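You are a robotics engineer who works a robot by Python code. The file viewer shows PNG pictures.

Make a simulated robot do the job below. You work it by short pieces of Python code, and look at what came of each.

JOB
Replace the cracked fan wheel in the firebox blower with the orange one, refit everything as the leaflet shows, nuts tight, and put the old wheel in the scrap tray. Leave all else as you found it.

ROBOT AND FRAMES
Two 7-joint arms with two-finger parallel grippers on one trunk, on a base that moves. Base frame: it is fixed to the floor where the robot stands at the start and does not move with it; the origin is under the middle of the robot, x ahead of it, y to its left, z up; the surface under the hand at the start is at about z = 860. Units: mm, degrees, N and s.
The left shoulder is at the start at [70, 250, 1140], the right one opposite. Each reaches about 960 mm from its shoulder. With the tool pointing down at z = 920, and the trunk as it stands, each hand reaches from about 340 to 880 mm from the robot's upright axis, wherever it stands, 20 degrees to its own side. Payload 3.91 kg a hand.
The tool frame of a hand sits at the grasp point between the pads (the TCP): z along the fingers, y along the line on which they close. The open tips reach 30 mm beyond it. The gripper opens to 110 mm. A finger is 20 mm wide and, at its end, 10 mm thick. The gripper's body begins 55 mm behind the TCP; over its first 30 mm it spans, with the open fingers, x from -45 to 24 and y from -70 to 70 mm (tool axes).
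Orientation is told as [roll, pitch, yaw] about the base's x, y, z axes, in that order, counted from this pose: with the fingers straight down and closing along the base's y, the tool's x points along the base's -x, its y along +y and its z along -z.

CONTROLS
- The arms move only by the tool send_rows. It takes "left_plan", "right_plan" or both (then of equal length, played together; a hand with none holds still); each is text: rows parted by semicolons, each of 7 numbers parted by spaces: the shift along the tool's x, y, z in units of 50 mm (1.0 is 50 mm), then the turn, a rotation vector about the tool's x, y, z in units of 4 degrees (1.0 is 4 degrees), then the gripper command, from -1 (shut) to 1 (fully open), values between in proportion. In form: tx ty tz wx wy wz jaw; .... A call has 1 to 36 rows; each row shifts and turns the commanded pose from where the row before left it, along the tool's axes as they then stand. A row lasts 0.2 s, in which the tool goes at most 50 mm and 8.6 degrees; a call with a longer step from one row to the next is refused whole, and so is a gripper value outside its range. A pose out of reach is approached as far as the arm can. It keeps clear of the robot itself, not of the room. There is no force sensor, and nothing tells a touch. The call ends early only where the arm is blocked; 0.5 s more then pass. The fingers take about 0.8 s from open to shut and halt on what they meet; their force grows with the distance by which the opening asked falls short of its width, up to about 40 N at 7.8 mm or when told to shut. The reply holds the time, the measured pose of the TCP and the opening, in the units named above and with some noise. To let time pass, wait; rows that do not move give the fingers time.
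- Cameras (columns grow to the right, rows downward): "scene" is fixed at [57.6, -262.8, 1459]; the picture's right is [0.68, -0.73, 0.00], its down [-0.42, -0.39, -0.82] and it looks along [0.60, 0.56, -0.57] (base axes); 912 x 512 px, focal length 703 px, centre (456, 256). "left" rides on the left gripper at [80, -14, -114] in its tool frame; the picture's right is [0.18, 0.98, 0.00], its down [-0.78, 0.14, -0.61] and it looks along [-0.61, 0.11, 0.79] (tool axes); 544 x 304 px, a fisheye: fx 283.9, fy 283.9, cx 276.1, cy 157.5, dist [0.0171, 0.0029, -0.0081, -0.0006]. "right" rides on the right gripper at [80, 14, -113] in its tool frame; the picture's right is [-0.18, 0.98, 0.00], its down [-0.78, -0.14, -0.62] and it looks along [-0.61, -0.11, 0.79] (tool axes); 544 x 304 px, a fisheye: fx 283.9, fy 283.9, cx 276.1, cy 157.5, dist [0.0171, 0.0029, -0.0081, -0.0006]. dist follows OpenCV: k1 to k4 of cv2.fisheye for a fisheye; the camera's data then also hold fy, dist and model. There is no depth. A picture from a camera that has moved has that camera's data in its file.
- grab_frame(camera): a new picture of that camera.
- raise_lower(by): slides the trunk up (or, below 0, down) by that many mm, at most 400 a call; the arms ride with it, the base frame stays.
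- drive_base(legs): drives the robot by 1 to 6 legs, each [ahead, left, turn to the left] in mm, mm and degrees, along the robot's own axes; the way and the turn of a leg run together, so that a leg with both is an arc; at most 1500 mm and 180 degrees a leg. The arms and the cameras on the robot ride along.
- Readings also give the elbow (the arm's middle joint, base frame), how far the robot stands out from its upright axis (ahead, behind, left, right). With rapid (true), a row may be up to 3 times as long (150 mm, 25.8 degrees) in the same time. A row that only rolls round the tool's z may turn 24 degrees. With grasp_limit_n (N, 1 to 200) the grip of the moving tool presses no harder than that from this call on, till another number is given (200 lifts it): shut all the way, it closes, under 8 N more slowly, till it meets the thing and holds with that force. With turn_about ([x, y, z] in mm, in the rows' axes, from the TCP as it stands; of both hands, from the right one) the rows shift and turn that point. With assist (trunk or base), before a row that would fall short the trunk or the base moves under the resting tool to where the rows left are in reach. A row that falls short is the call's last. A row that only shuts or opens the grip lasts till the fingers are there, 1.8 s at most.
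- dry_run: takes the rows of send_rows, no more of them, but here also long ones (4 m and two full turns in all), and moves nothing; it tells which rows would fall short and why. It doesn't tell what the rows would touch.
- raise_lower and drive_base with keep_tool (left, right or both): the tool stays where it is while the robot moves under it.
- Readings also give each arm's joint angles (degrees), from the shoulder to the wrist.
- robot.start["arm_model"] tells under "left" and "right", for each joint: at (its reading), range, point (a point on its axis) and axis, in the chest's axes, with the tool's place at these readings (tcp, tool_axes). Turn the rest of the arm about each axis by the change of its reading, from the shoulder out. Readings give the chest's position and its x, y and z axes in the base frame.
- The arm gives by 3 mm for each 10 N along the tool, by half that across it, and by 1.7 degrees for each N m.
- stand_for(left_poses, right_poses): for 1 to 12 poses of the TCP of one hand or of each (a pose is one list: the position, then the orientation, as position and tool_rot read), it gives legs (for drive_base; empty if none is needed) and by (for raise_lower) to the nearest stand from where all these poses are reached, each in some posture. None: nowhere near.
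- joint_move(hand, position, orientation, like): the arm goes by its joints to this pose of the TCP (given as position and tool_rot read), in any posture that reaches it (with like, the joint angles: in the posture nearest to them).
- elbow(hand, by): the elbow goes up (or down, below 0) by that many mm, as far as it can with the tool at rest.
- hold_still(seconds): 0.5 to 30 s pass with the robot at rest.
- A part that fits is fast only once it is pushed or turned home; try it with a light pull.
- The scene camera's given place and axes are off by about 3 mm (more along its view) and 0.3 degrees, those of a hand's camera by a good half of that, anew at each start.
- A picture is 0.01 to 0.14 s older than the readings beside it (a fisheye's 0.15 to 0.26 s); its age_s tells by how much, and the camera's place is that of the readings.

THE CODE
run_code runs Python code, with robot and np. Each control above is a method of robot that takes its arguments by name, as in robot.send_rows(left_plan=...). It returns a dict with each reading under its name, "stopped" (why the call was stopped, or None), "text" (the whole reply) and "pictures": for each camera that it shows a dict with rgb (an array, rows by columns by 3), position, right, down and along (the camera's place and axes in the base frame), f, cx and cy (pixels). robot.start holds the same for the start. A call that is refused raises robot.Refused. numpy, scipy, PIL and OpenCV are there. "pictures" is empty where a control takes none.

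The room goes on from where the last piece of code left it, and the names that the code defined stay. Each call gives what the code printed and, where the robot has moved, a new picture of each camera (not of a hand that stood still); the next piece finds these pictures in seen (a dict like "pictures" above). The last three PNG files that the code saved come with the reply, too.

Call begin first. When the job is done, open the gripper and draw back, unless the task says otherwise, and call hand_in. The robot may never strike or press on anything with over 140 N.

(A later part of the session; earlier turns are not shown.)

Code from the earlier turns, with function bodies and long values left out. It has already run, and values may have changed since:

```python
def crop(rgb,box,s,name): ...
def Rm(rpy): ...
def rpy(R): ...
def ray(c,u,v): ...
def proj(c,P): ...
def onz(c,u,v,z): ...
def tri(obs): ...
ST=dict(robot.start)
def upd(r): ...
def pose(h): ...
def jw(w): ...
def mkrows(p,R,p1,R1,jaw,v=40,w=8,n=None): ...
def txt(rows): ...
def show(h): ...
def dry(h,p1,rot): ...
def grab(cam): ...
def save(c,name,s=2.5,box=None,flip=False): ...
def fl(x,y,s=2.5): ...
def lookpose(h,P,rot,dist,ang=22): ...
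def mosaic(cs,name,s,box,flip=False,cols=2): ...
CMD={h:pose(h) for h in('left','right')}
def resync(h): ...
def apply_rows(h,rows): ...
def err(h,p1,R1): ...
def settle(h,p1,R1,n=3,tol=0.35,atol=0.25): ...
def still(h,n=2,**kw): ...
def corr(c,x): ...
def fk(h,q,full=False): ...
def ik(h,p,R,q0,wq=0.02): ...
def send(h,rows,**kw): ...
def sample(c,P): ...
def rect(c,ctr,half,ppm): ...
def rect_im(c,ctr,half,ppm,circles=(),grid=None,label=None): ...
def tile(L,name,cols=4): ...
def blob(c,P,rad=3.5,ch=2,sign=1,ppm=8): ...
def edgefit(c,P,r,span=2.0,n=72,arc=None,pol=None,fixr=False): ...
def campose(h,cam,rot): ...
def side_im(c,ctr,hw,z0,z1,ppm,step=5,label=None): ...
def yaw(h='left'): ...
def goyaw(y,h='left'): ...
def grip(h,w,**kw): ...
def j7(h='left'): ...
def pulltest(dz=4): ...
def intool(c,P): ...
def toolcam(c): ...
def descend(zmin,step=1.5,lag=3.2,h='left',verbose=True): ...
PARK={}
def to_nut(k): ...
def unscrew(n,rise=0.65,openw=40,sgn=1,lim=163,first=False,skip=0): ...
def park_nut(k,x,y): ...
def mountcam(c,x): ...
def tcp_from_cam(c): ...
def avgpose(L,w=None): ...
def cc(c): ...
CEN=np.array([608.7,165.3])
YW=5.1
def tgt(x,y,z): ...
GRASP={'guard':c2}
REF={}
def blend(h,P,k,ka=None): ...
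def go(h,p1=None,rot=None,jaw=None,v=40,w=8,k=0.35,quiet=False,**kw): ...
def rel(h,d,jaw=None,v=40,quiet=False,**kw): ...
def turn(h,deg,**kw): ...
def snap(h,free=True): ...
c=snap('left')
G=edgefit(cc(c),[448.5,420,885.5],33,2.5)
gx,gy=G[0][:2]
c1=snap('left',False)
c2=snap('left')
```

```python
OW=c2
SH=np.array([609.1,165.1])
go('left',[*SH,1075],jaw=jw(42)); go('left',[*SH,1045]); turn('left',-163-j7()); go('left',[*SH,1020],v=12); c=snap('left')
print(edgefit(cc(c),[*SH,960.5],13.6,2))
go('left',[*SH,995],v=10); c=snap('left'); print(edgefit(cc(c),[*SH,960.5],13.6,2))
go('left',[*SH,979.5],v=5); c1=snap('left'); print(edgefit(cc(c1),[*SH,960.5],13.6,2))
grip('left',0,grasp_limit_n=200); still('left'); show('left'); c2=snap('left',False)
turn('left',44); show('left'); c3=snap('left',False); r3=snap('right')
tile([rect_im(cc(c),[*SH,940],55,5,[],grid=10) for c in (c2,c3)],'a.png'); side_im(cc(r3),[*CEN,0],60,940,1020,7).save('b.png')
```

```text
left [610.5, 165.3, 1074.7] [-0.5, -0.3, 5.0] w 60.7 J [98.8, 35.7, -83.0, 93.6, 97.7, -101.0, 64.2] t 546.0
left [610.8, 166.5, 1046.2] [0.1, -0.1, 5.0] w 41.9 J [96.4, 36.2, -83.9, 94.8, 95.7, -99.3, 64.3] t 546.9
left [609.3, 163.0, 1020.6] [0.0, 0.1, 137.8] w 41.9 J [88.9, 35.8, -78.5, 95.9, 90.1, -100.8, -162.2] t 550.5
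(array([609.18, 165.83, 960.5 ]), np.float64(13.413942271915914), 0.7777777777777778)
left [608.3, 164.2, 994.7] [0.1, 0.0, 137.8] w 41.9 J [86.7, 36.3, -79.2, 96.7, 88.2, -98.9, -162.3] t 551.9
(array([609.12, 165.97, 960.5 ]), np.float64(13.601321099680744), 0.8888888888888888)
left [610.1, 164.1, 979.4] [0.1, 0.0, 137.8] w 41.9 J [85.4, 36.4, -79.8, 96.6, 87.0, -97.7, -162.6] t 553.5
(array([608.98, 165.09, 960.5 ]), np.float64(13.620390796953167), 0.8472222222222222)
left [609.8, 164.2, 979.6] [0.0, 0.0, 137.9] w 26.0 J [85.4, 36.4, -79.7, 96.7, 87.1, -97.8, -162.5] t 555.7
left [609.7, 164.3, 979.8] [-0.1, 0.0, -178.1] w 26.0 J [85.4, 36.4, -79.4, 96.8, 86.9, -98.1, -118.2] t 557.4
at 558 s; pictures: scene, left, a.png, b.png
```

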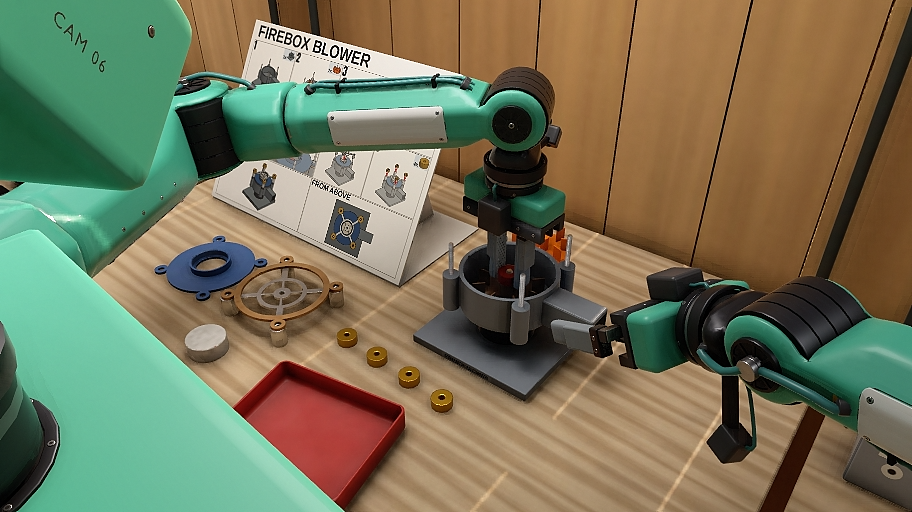

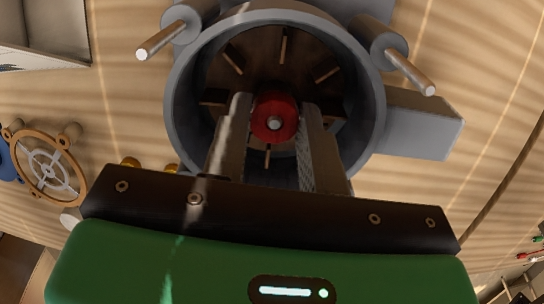

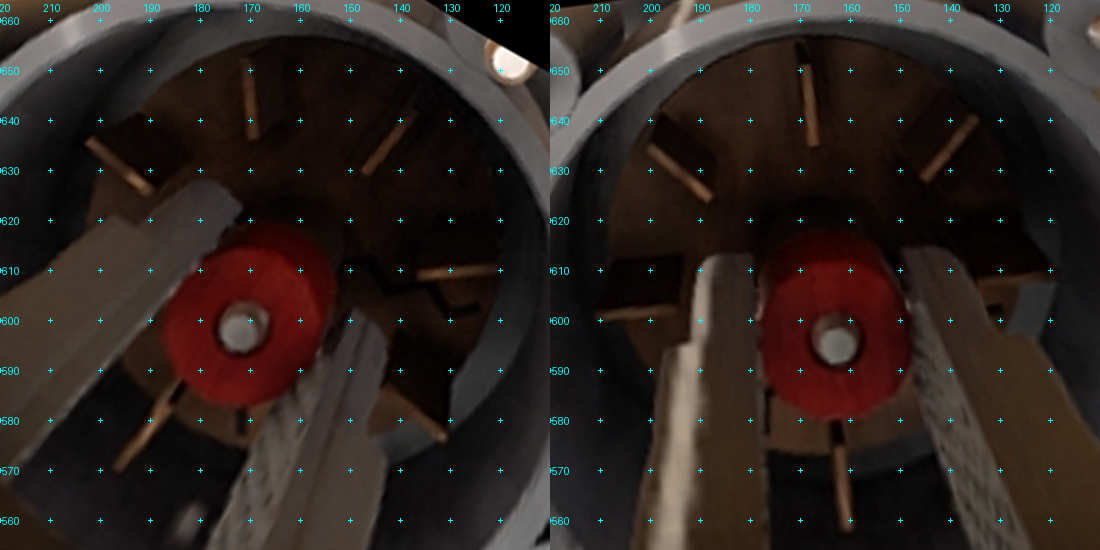

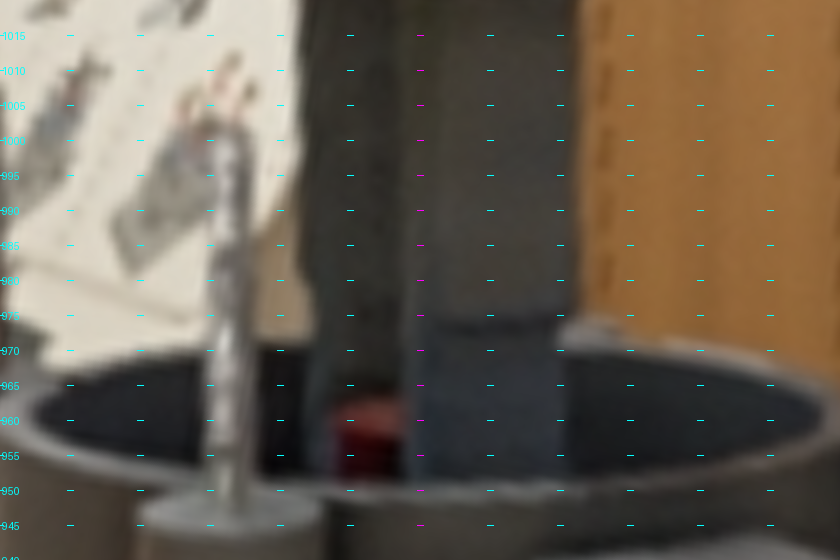

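```python
turn('left',163-j7()); show('left'); print('pull',pulltest()); rel('left',[0,0,-4],v=4); c1=snap('left',False)
res_=unscrew(2,rise=0.6,openw=42); print(res_); c2=snap('left',False); r3=snap('right')
tile([rect_im(cc(c),[*SH,940],55,5,[],grid=10) for c in (c1,c2)],'a.png'); side_im(cc(r3),[*CEN,0],60,940,1020,7).save('b.png')
```

```text
left [608.1, 164.2, 979.7] [0.1, -0.1, 103.2] w 26.0 J [81.4, 35.5, -73.3, 96.8, 84.1, -102.2, 162.7] t 561.4
pull 0.0
left [608.0, 164.2, 979.7] [0.1, 0.0, 103.0] w 26.0 J [81.3, 35.7, -73.2, 96.9, 84.1, -102.2, 162.6] t 562.8
0 w 26.0 26.0 [609.0, 166.1, 981.1] [608.4, 165.2, 981.0] pull 0.1 t 573.8
1 w 26.3 26.3 [608.9, 165.3, 981.9] [608.1, 164.8, 982.2] pull 0.0 t 584.3
on
at 586 s; pictures: scene, left, a.png, b.png
```

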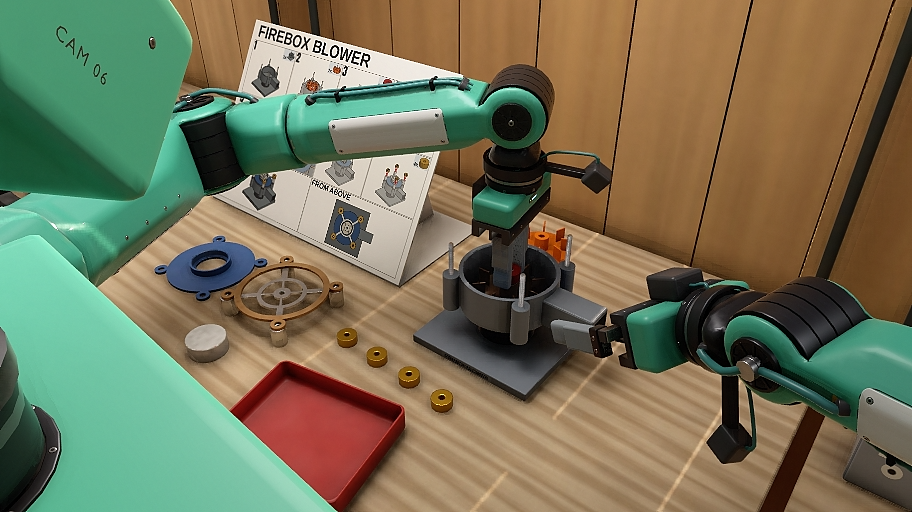

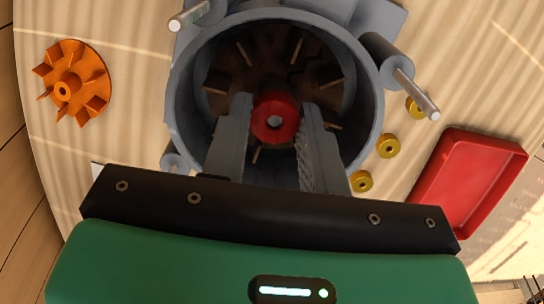

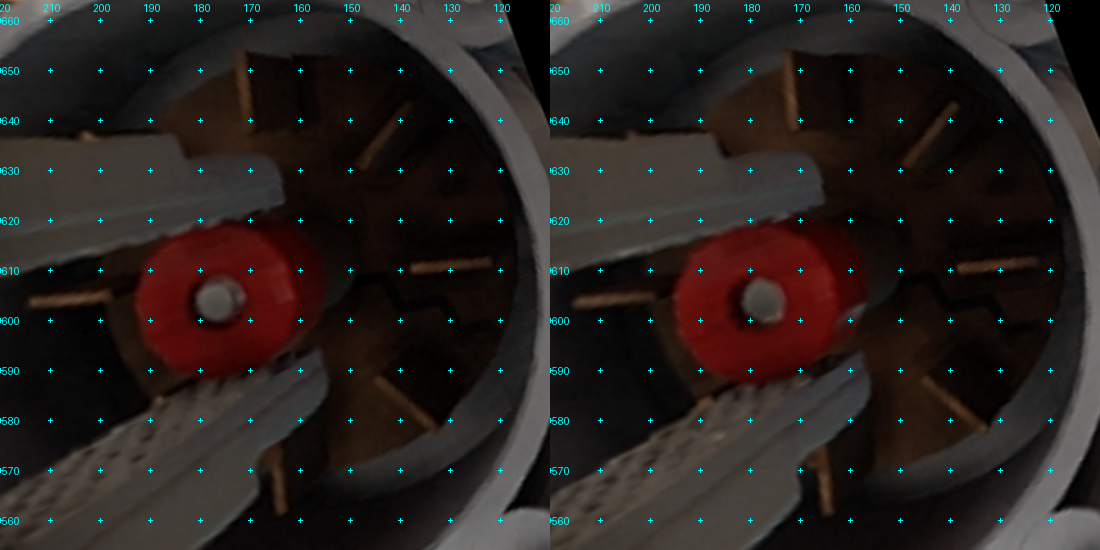

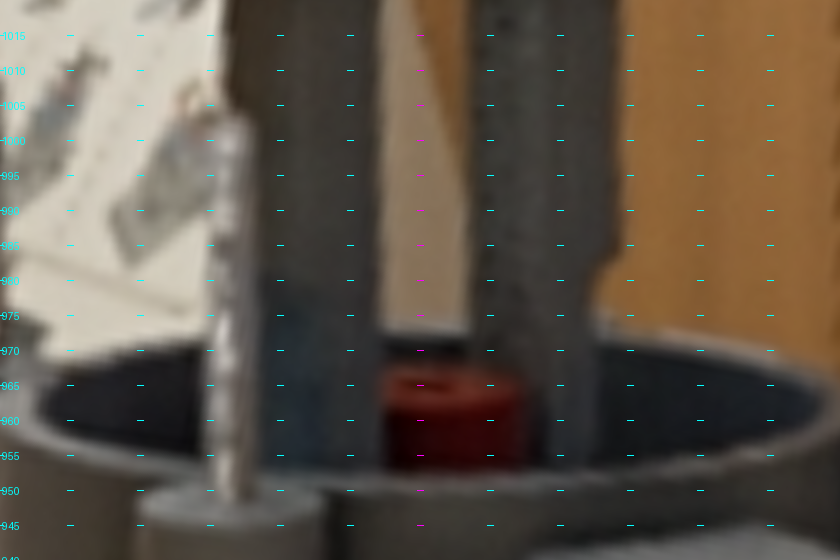

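```python
res_=unscrew(4,rise=0.9,openw=42); print(res_); c2=snap('left',False); r3=snap('right')
tile([rect_im(toolcam(c2),[0,0,-18],30,8,[(0,0,13.6),(0,0,4.5)],grid=10),side_im(cc(r3),[*CEN,0],60,940,1000,8)],'b.png')
```

```text
0 w 26.6 26.6 [608.1, 165.0, 980.6] [609.8, 165.0, 982.3] pull 0.0 t 595.6
1 w 26.8 26.6 [609.6, 165.5, 982.5] [608.8, 164.1, 982.5] pull 4.2 t 606.0
free
at 607 s; pictures: scene, left, b.png
```

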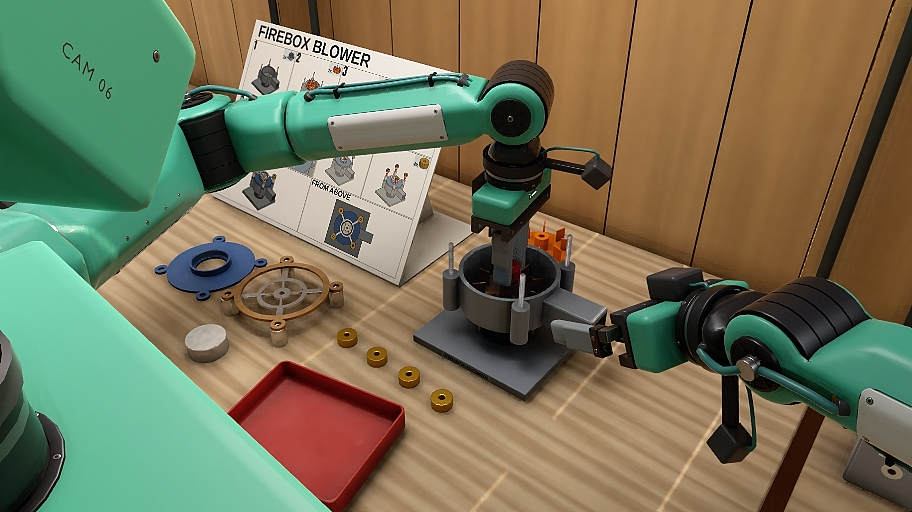

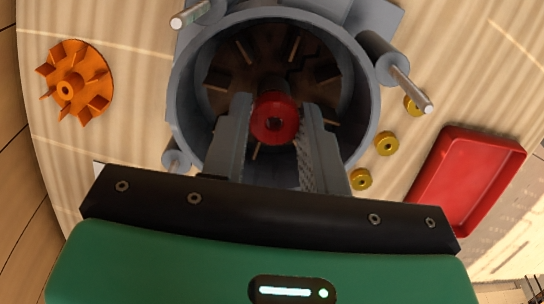

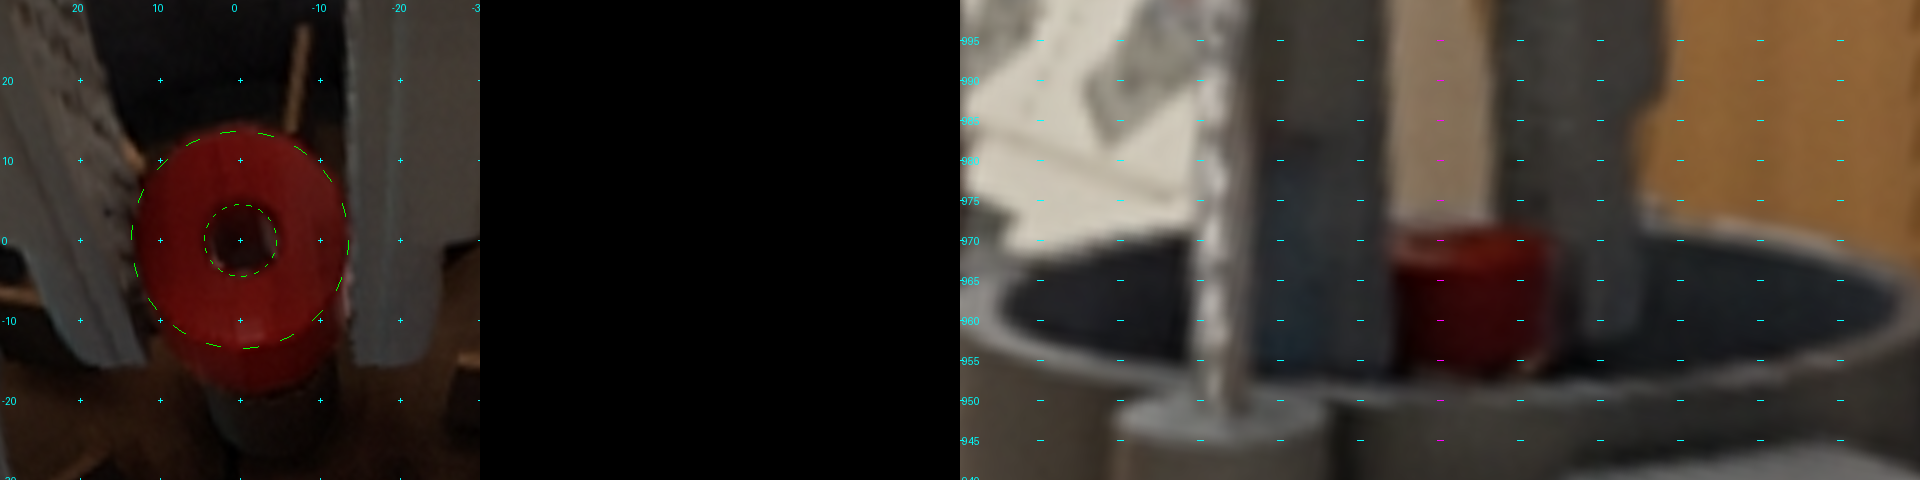

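```python
rel('left',[0,0,14],v=4); rel('left',[0,0,70],v=15); goyaw(0)
go('left',[450,330,1070],[0,0,0],v=30); go('left',[330,505,1000],v=30); go('left',[330,505,915],v=25); go('left',[330,505,899],v=6)
t,z=descend(884); assert t
rel('left',[0,0,3]); grip('left',46); rel('left',[0,0,30],v=15); c=snap('left')
print(edgefit(cc(c),[330,505,874.5],13.6,2.5,arc=(-100,100))); PARK['red']=edgefit(cc(c),[330,505,874.5],13.6,2.5,arc=(-100,100))[0]
go('left',[340,480,1050]); go('left',[480,300,1070]); go('left',[600,170,1060],[0,0,YW],jaw=jw(60)); c1=snap('left')
go('left',[*SH,1000],v=15); c2=snap('left')
tile([rect_im(cc(c_),[*SH,946],55,8,[(*SH,11)],grid=10) for c_ in (c1,c2)],'a.png'); rect_im(cc(c),[330,505,874.5],30,8,grid=10).save('b.png')
```

```text
left [609.3, 164.1, 1001.4] [-0.1, 0.1, 103.0] w 26.6 J [84.6, 35.6, -74.0, 96.5, 86.7, -102.9, 162.9] t 608.1
left [608.9, 164.3, 1071.5] [-0.1, 0.1, 103.1] w 26.6 J [98.8, 35.9, -83.4, 94.1, 97.9, -100.8, 162.5] t 609.5
left [449.1, 330.2, 1069.7] [0.0, -0.1, 0.4] w 26.6 J [97.5, 68.9, -78.0, 123.2, 102.8, -104.2, 56.7] t 613.5
left [327.7, 505.6, 998.6] [-0.1, -0.1, 0.4] w 26.6 J [90.5, 105.1, -80.2, 129.6, 96.4, -97.9, 25.3] t 615.7
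left [329.5, 504.1, 915.2] [-0.1, 0.1, -0.1] w 26.6 J [81.9, 105.1, -89.1, 129.8, 87.2, -83.3, 24.8] t 617.6
left [331.2, 506.6, 899.0] [-0.1, 0.1, -0.1] w 26.6 J [80.4, 104.6, -90.7, 129.4, 85.5, -80.7, 25.1] t 618.7
touch [[899.0, 899.0], [897.5, 897.6], [896.0, 896.1], [894.5, 893.8], [893.0, 893.5], [891.5, 891.1], [890.0, 889.6], [888.5, 889.5], [887.0, 889.5], [885.5, 889.5]]
left [331.6, 507.2, 889.5] [0.0, 0.0, -0.1] w 26.6 J [79.4, 104.4, -90.7, 129.2, 84.9, -79.7, 25.2] t 626.5
left [331.6, 504.1, 918.1] [0.0, 0.0, -0.1] w 45.7 J [80.6, 104.9, -86.7, 129.9, 88.1, -83.9, 25.0] t 627.9
(array([330.65, 506.06, 874.5 ]), np.float64(13.479315765418692), 0.9722222222222222)
left [341.5, 479.2, 1049.0] [0.0, 0.0, -0.1] w 45.7 J [89.6, 99.3, -69.9, 129.0, 102.7, -105.1, 31.4] t 629.7
left [481.2, 299.5, 1073.5] [0.0, 0.0, -0.1] w 45.7 J [92.6, 61.1, -71.9, 118.2, 100.9, -107.2, 58.9] t 631.4
left [600.4, 171.8, 1060.7] [0.1, -0.2, 5.0] w 59.8 J [93.7, 36.9, -78.8, 96.8, 94.1, -102.7, 65.7] t 633.0
left [607.7, 163.2, 999.4] [0.2, -0.1, 5.0] w 59.8 J [89.3, 36.5, -81.8, 96.6, 89.9, -97.8, 65.2] t 635.4
at 636 s; pictures: scene, left, a.png, b.png
```

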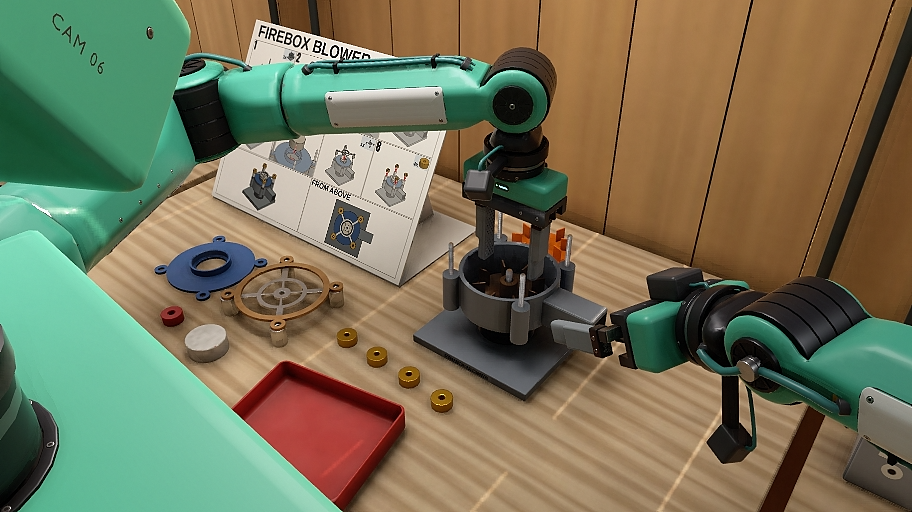

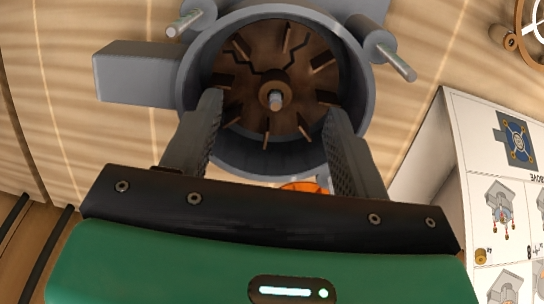

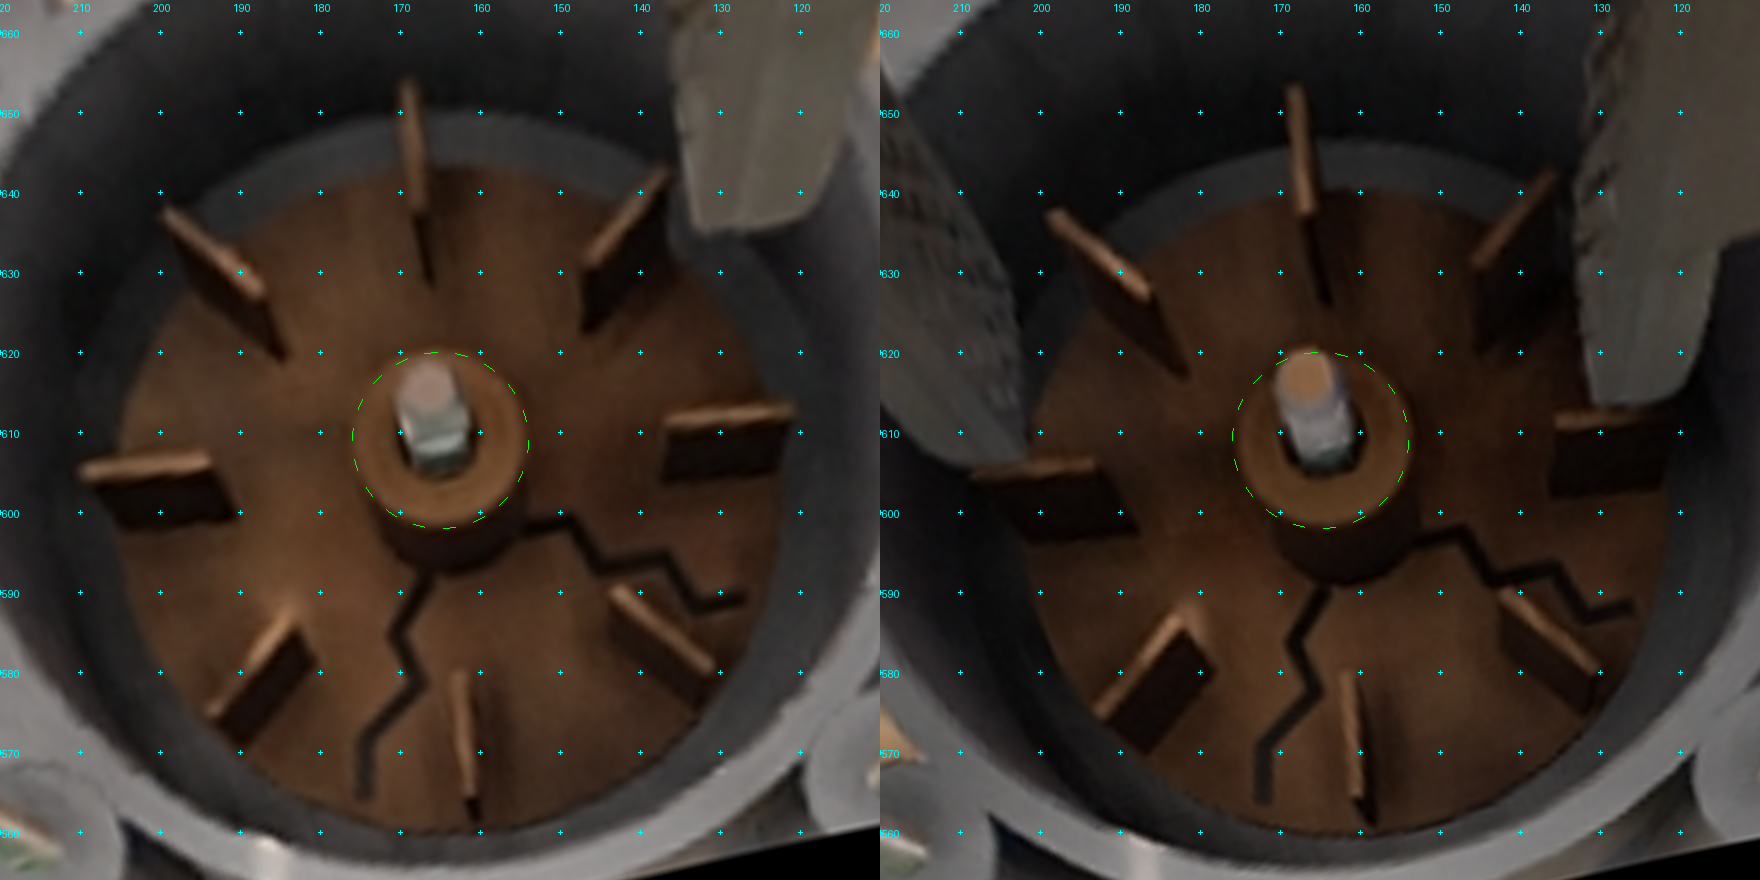

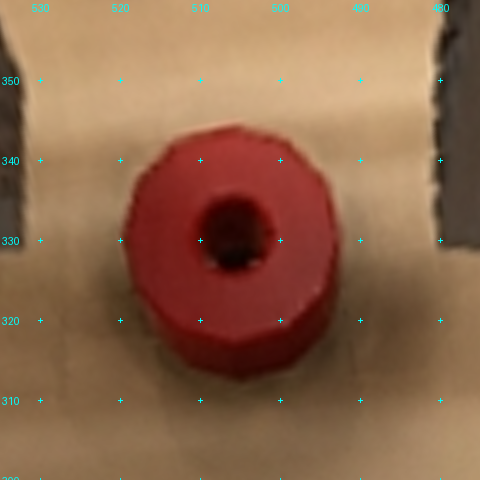

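```python
go('left',[*SH,988],jaw=jw(30),v=6); still('left',3); c=snap('left'); print(edgefit(cc(c),[*SH,946],11.2,2,arc=(60,300)),c['tcp'][0])
go('left',[*SH,978],v=4); c=snap('left'); print(edgefit(cc(c),[*SH,946],11.2,2,arc=(60,300)),c['tcp'][0])
rect_im(toolcam(c),[0,0,-32],40,9,[(0,0,11.2)],grid=10).save('a.png')
```

```text
left [608.7, 165.2, 988.0] [0.0, 0.0, 5.1] w 29.7 J [88.3, 36.6, -82.1, 96.8, 89.1, -97.0, 65.0] t 636.8
(array([609.52, 164.93, 946.  ]), np.float64(10.676459579452148), 0.9305555555555556) [608.79 165.41 988.11]
left [609.3, 164.8, 977.6] [0.0, 0.0, 5.1] w 29.7 J [87.4, 36.7, -82.4, 96.9, 88.3, -96.2, 65.1] t 639.0
(array([609.66, 164.93, 946.  ]), np.float64(10.678602507222736), 0.875) [609.12 164.83 977.85]
at 640 s; pictures: scene, left, a.png
```

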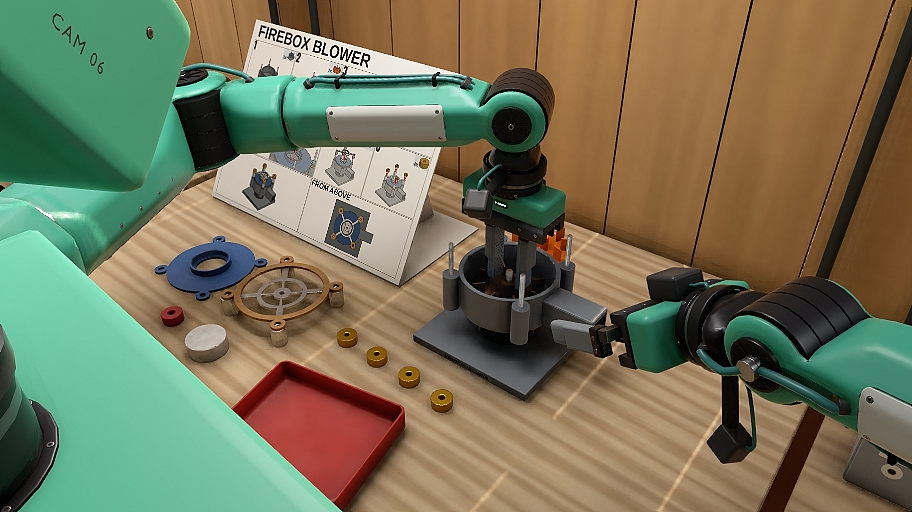

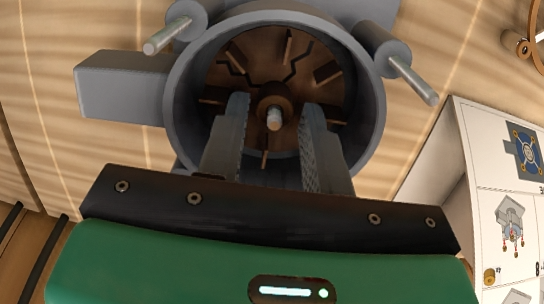

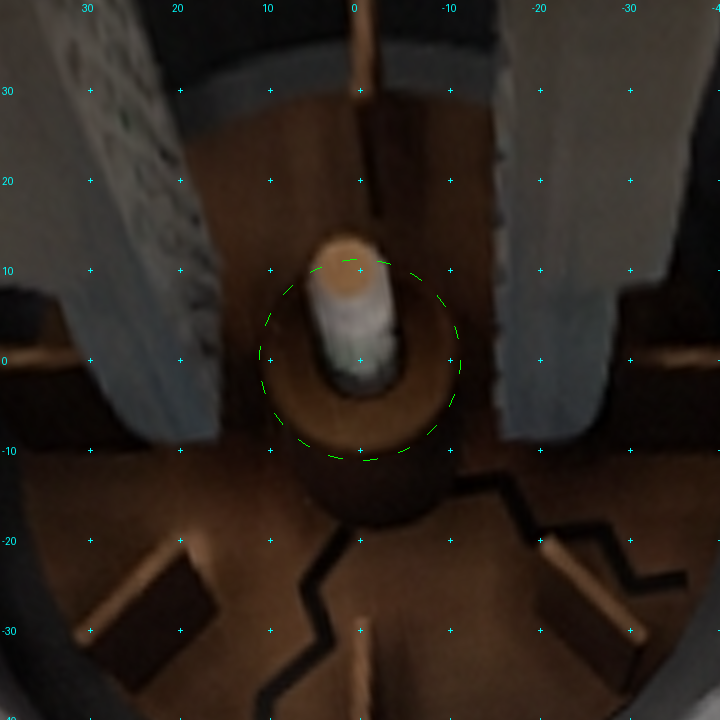

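```python
rel('left',[0.2,0,-14],v=3); c1=snap('left')
grip('left',0); still('left'); show('left'); GRASP['old']=snap('left',False)
for i in range(3):
    rel('left',[0,0,3],v=1.5); print(CMD['left'][0])
c2=snap('left',False)
tile([rect_im(toolcam(c),[0,0,-18],50,7,[(0,0,11)],grid=10) for c in (GRASP['old'],c2)],'a.png')
```

```text
left [609.1, 165.1, 964.5] [0.0, 0.0, 5.1] w 29.7 J [86.2, 36.7, -82.8, 96.8, 87.2, -95.2, 64.9] t 641.0
left [609.1, 165.4, 965.9] [0.0, 0.0, 5.1] w 20.8 J [86.3, 36.7, -82.8, 96.9, 87.3, -95.3, 65.0] t 642.5
left [609.0, 164.9, 967.3] [0.1, 0.1, 5.1] w 20.8 J [86.5, 36.6, -82.7, 96.7, 87.5, -95.5, 64.9] t 643.9
[609.45 165.2  967.12]
left [610.0, 165.6, 970.9] [0.0, 0.0, 5.1] w 20.8 J [86.7, 36.7, -82.5, 96.9, 87.7, -95.8, 65.0] t 644.8
[609.45 165.2  970.12]
left [608.0, 165.4, 973.1] [0.0, 0.0, 5.1] w 20.8 J [86.8, 36.7, -82.4, 96.9, 87.8, -96.0, 65.0] t 645.3
[609.45 165.2  973.12]
at 646 s; pictures: scene, left, a.png
```

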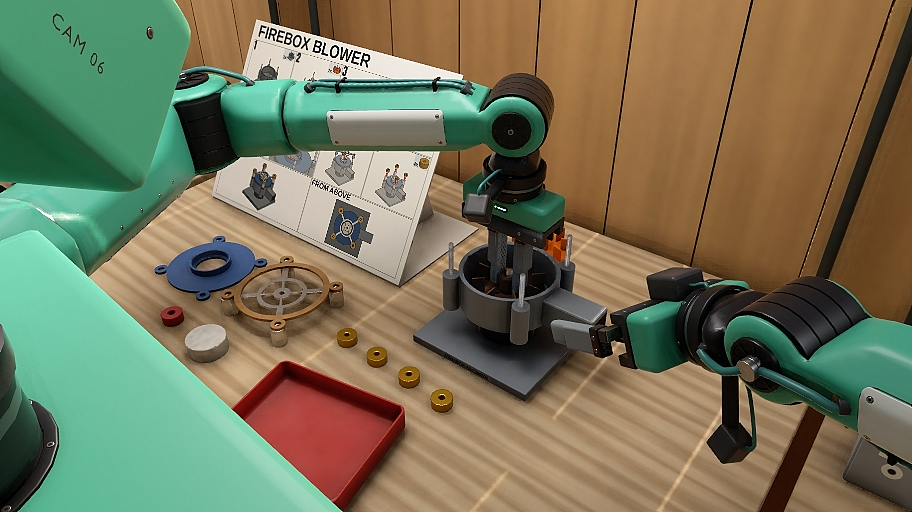

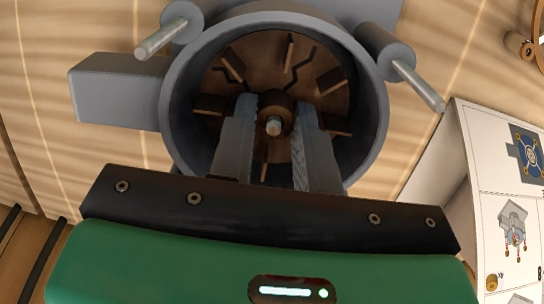

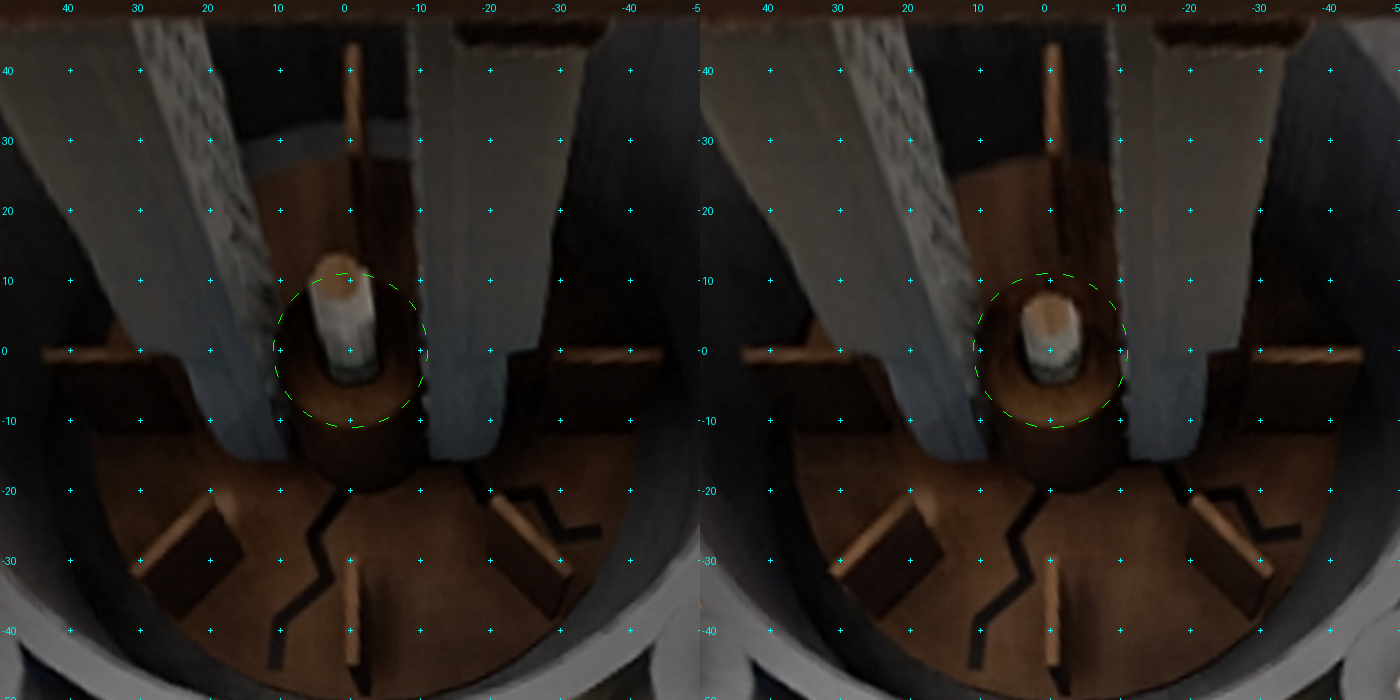

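```python
rel('left',[0,0,18],v=3); rel('left',[0,0,18],v=3); REF['old']=(snap('left'),snap('right'))
rel('left',[0,0,66],v=10); c1=snap('left'); r1=snap('right')
go('left',[500,300,1080],v=25); go('left',[420,520,1040],v=25); go('left',[400,700,1000],v=25); go('left',[400,700,930],v=20); cA=snap('left')
go('left',[400,700,911],v=6)
t,z=descend(894); assert t
rel('left',[0,0,3.5]); PARK['old']=(CMD['left'][0].copy(),pose('left')); grip('left',30); REF['old_park']=snap('left',False)
rel('left',[0,0,25],v=6); c3=snap('left'); go('left',[410,620,1040]); go('left',[480,300,1070],jaw=jw(80)); go('left',[*SH,1060]); go('left',[*SH,1005],v=15); c2=snap('left')
tile([rect_im(toolcam(c1),[0,0,-18],25,14,[],grid=10),rect_im(cc(c2),[*SH,940],35,10,[],grid=10)],'a.png'); side_im(cc(c2),[*SH,0],25,905,975,12).save('b.png')
```

```text
left [608.0, 165.4, 989.9] [0.0, 0.0, 5.1] w 20.8 J [88.0, 36.6, -81.4, 96.9, 89.0, -97.5, 65.2] t 647.3
left [608.9, 166.3, 1009.1] [0.1, 0.0, 5.1] w 20.8 J [89.3, 36.5, -80.5, 96.5, 90.1, -99.1, 65.1] t 648.8
left [607.2, 165.8, 1075.9] [0.1, 0.0, 5.1] w 20.8 J [96.4, 35.3, -79.1, 93.8, 96.1, -104.1, 64.8] t 651.6
left [502.1, 300.3, 1078.4] [0.0, 0.1, 5.1] w 20.8 J [98.9, 60.2, -79.3, 114.8, 101.8, -104.7, 61.6] t 654.6
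left [417.3, 521.3, 1041.5] [0.0, 0.1, 5.1] w 20.8 J [92.1, 91.3, -76.4, 115.1, 96.5, -104.1, 29.7] t 657.4
left [398.6, 700.1, 999.0] [-0.1, 0.1, 5.1] w 20.8 J [90.2, 98.2, -81.8, 93.5, 90.4, -98.2, 0.5] t 659.6
left [398.9, 700.2, 928.7] [0.0, 0.1, 5.1] w 20.8 J [88.5, 98.7, -90.6, 93.9, 90.0, -87.7, 0.4] t 660.7
left [399.8, 698.3, 911.4] [0.0, 0.1, 5.1] w 20.8 J [87.1, 98.4, -91.9, 94.0, 90.1, -85.0, 0.7] t 662.4
touch [[911.1, 911.4], [909.6, 909.2], [908.1, 908.0], [906.6, 907.5], [905.1, 905.0], [903.6, 903.1], [902.1, 902.0], [900.6, 901.7], [899.1, 901.7], [897.6, 901.7]]
left [400.5, 699.9, 902.5] [0.1, 0.0, 5.0] w 20.8 J [86.1, 98.3, -92.6, 93.8, 90.0, -83.4, 0.5] t 670.0
left [399.7, 697.7, 927.1] [0.1, 0.0, 5.0] w 29.9 J [87.0, 98.6, -89.6, 94.1, 90.2, -87.2, 0.6] t 672.6
left [409.1, 617.9, 1043.3] [0.2, 0.0, 5.0] w 29.9 J [91.7, 95.8, -76.3, 104.0, 93.4, -104.8, 13.7] t 674.4
left [479.3, 300.8, 1068.7] [-0.1, 0.0, 5.2] w 80.3 J [96.8, 62.2, -78.1, 119.1, 101.6, -103.9, 63.9] t 677.2
left [607.1, 164.8, 1058.1] [0.0, 0.1, 5.3] w 80.3 J [96.6, 35.8, -82.3, 94.6, 96.2, -101.0, 65.0] t 678.8
left [611.1, 163.6, 1004.0] [0.0, 0.0, 5.2] w 80.3 J [93.3, 36.5, -85.2, 95.9, 93.2, -96.3, 64.9] t 680.4
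at 681 s; pictures: scene, left, a.png, b.png
```

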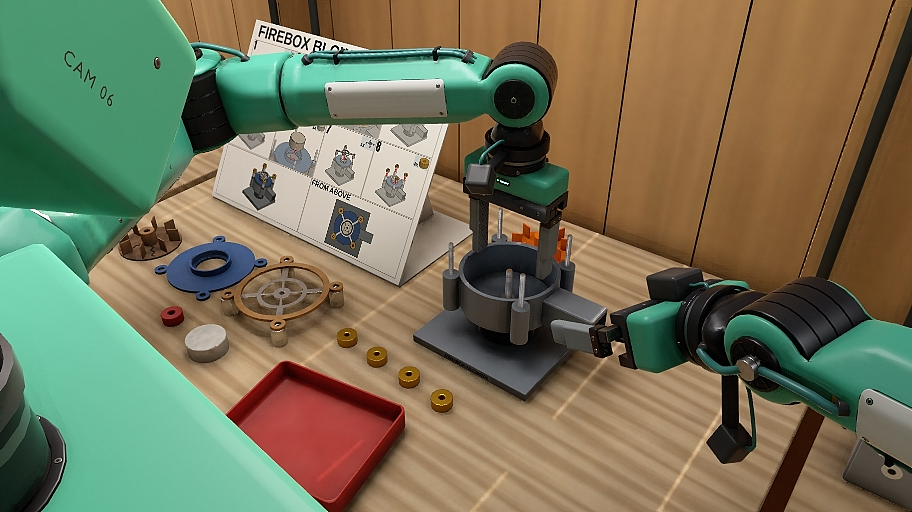

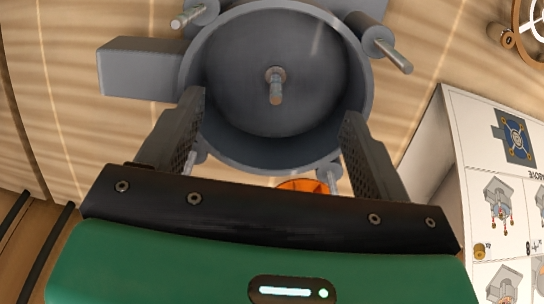

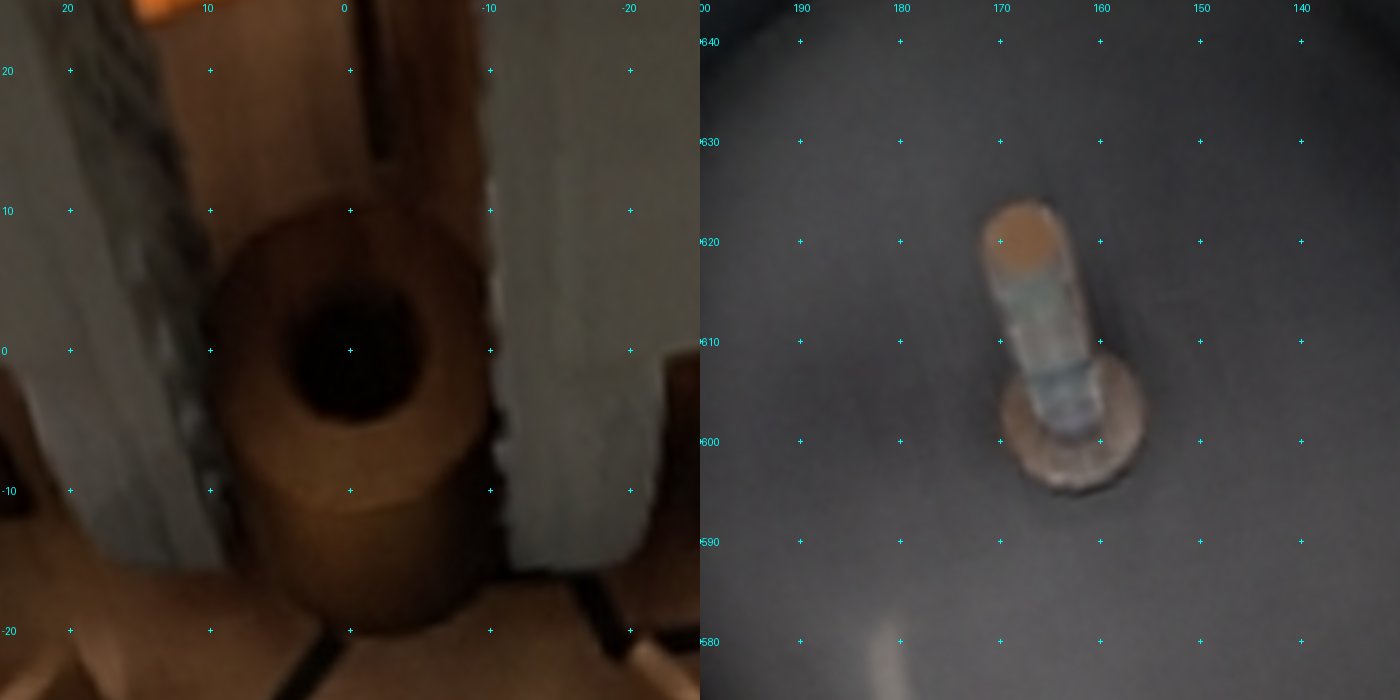

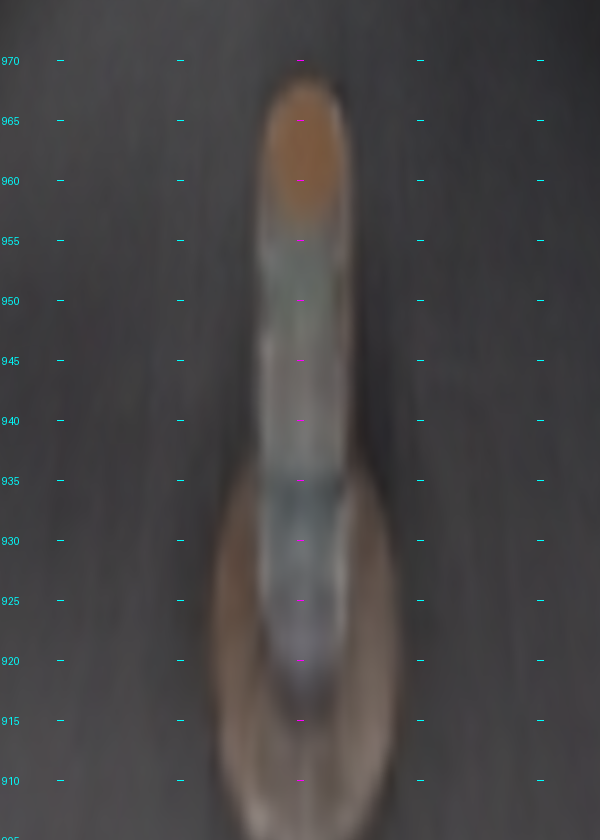

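```python
def segd(a,b,c,d):
    t=np.linspace(0,1,60)[:,None]; P=a+(b-a)*t; Q=c+(d-c)*t
    return np.min(np.linalg.norm(P[:,None]-Q[None],axis=2))
LE=[np.array([578,332,860.]),np.array([726,348,1124.]),np.array([680,762,1124.])]
def clear(q=None):
    p,R,pts=fk('left',ST['left_joint angles'] if q is None else q,True)
    return [round(min(segd(a,b,LE[0],LE[1]),segd(a,b,LE[1],LE[2])),0) for a,b in ((pts[3],pts[5]),(pts[5],p))]
go('left',[*SH,1075]); go('left',[790,240,1075],[0,0,33],jaw=jw(60)); print(ST['left_elbow'],clear())
upd(robot.elbow(hand='left',by=90)); show('left'); print(ST['left_elbow'],clear())
for z in (1020,960,903):
    q,e=ik('left',np.array([797,253,z]),Rm([0,0,33]),np.array(ST['left_joint angles'])); print(z,q,clear(q))
```

```text
left [609.7, 164.8, 1074.9] [0.0, 0.0, 5.2] w 80.3 J [98.7, 35.4, -82.5, 93.5, 97.9, -101.9, 64.5] t 681.8
left [791.6, 238.9, 1073.6] [-0.1, 0.2, 32.9] w 60.2 J [98.5, 20.6, -84.9, 44.6, 90.1, -101.2, 57.3] t 683.3
[449.4, 373.5, 1195.5] [np.float64(144.0), np.float64(126.0)]
left [791.7, 239.2, 1073.6] [-0.2, -0.1, 32.9] w 60.2 J [114.7, 15.4, -132.2, 44.6, 131.5, -84.8, 51.1] t 685.0
[429.3, 342.7, 1286.5] [np.float64(171.0), np.float64(126.0)]
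1020 [ 110.25   16.07 -133.05   43.87  130.55  -80.96   49.89] [np.float64(122.0), np.float64(119.0)]
960 [ 106.28   16.5  -133.82   45.57  129.56  -75.7    50.71] [np.float64(86.0), np.float64(119.0)]
903 [ 101.8    16.19 -134.39   45.13  128.79  -71.37   50.77] [np.float64(71.0), np.float64(123.0)]
at 685 s; pictures: scene, left
```

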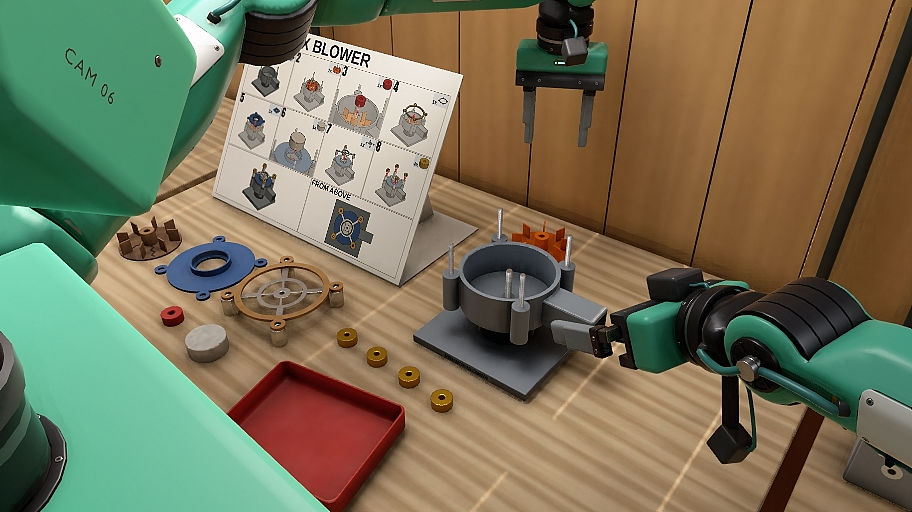

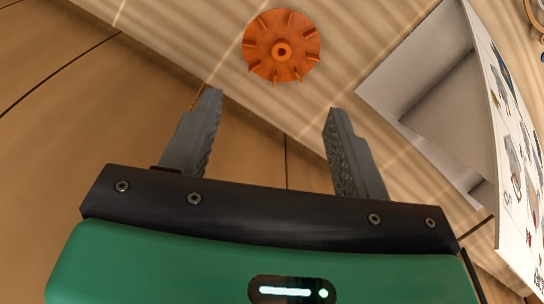

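```python
OP=np.array([797,253.])
for z in (1010,965):
    go('left',[*OP,z],v=20); print(ST['left_elbow'],clear()); c=snap('left')
    E=edgefit(cc(c),[*OP,883.7],4.8,2.5); print(E,edgefit(cc(c),[*OP,862.5],46,3,arc=(120,300)))
rect_im(cc(c),[*OP,883.7],55,8,[(*OP,11)],grid=10).save('a.png')
```

```text
left [798.2, 253.3, 1011.1] [-0.3, 0.1, 32.8] w 60.2 J [107.5, 18.9, -123.7, 45.8, 121.4, -82.5, 52.8] t 686.3
[439.1, 364.4, 1240.3] [np.float64(113.0), np.float64(119.0)]
(array([796.61, 252.87, 883.7 ]), np.float64(4.527981677865012), 0.6805555555555556) (array([796.25, 252.49, 862.5 ]), np.float64(45.2845759553786), 0.6805555555555556)
left [797.2, 252.8, 965.7] [-0.3, 0.0, 32.9] w 60.2 J [104.0, 19.6, -123.0, 47.2, 119.4, -79.0, 53.8] t 688.0
[443.3, 367.6, 1217.3] [np.float64(85.0), np.float64(119.0)]
(array([796.46, 252.4 , 883.7 ]), np.float64(4.495777140976283), 1.0) (array([795.73, 252.15, 862.5 ]), np.float64(45.29407455186395), 0.8194444444444444)
at 688 s; pictures: scene, left, a.png
```

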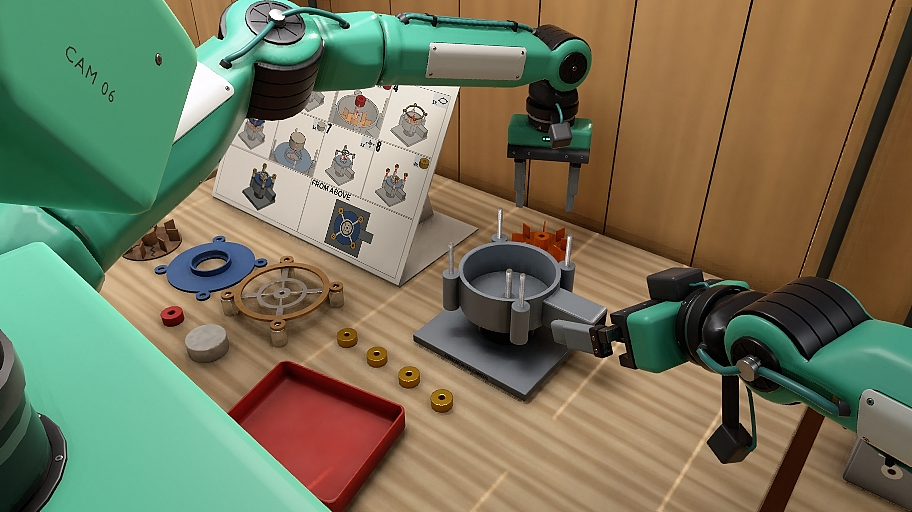

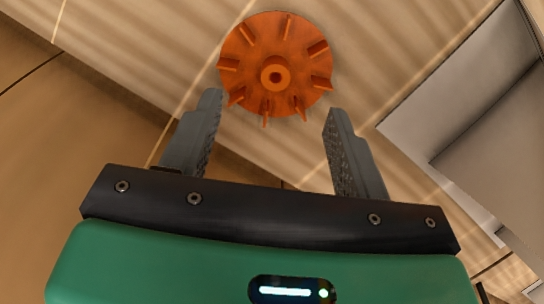

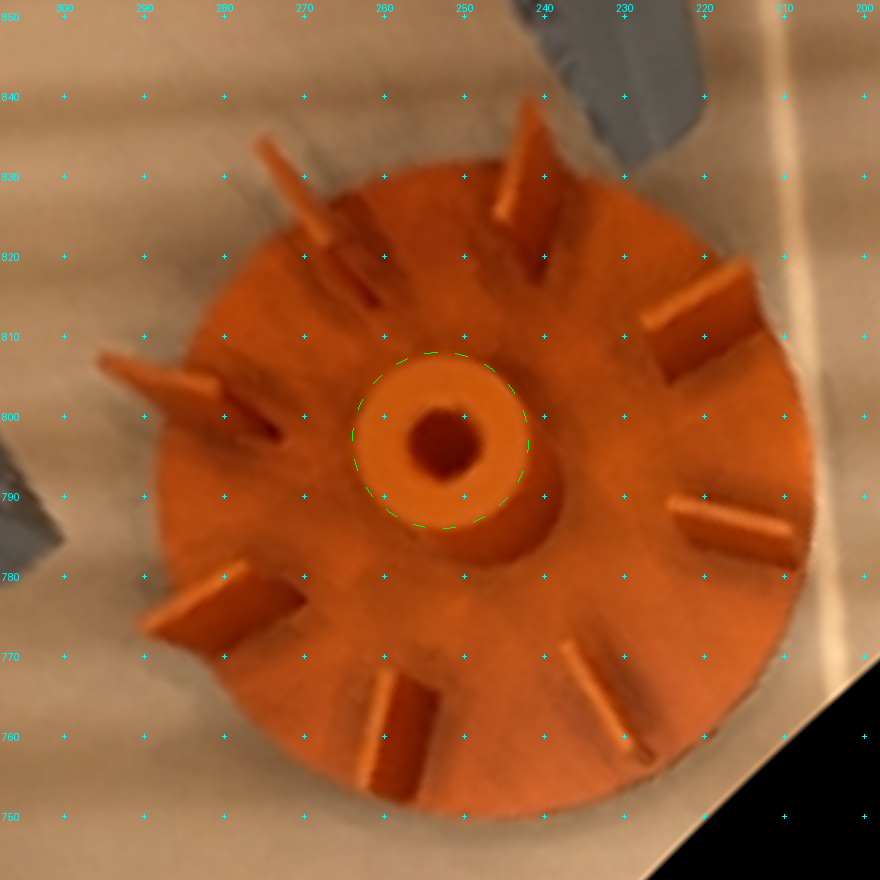

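```python
OP=np.array([796.4,252.4])
upd(robot.elbow(hand='left',by=25)); print(ST['left_elbow'],clear())
go('left',[*OP,940],[0,0,31],jaw=jw(30),v=10); print(ST['left_elbow'],clear()); c=snap('left'); print(edgefit(cc(c),[*OP,883.7],4.5,2),c['tcp'][0])
go('left',[*OP,918],v=8); print(ST['left_elbow'],clear()); c=snap('left'); E=edgefit(cc(c),[*OP,883.7],4.5,2); print(E,c['tcp'][0])
rect_im(toolcam(c),[0,0,-34],45,8,[(0,0,11)],grid=10).save('a.png')
```

```text
[440.6, 348.0, 1244.6] [np.float64(92.0), np.float64(117.0)]
left [798.2, 252.4, 940.2] [0.2, 0.3, 30.8] w 30.2 J [104.8, 17.2, -131.9, 46.7, 127.1, -74.9, 49.8] t 690.6
[446.0, 352.8, 1217.5] [np.float64(80.0), np.float64(119.0)]
(array([796.52, 251.85, 883.7 ]), np.float64(4.55675510085472), 0.8472222222222222) [797.07 252.7  940.18]
left [795.8, 252.4, 918.4] [-0.1, -0.2, 31.0] w 30.2 J [101.9, 18.9, -127.2, 47.9, 121.4, -73.9, 51.8] t 692.1
[444.2, 364.3, 1205.4] [np.float64(72.0), np.float64(117.0)]
(array([795.92, 251.23, 883.7 ]), np.float64(4.5385255338768085), 0.7638888888888888) [795.69 252.16 917.35]
at 693 s; pictures: scene, left, a.png
```

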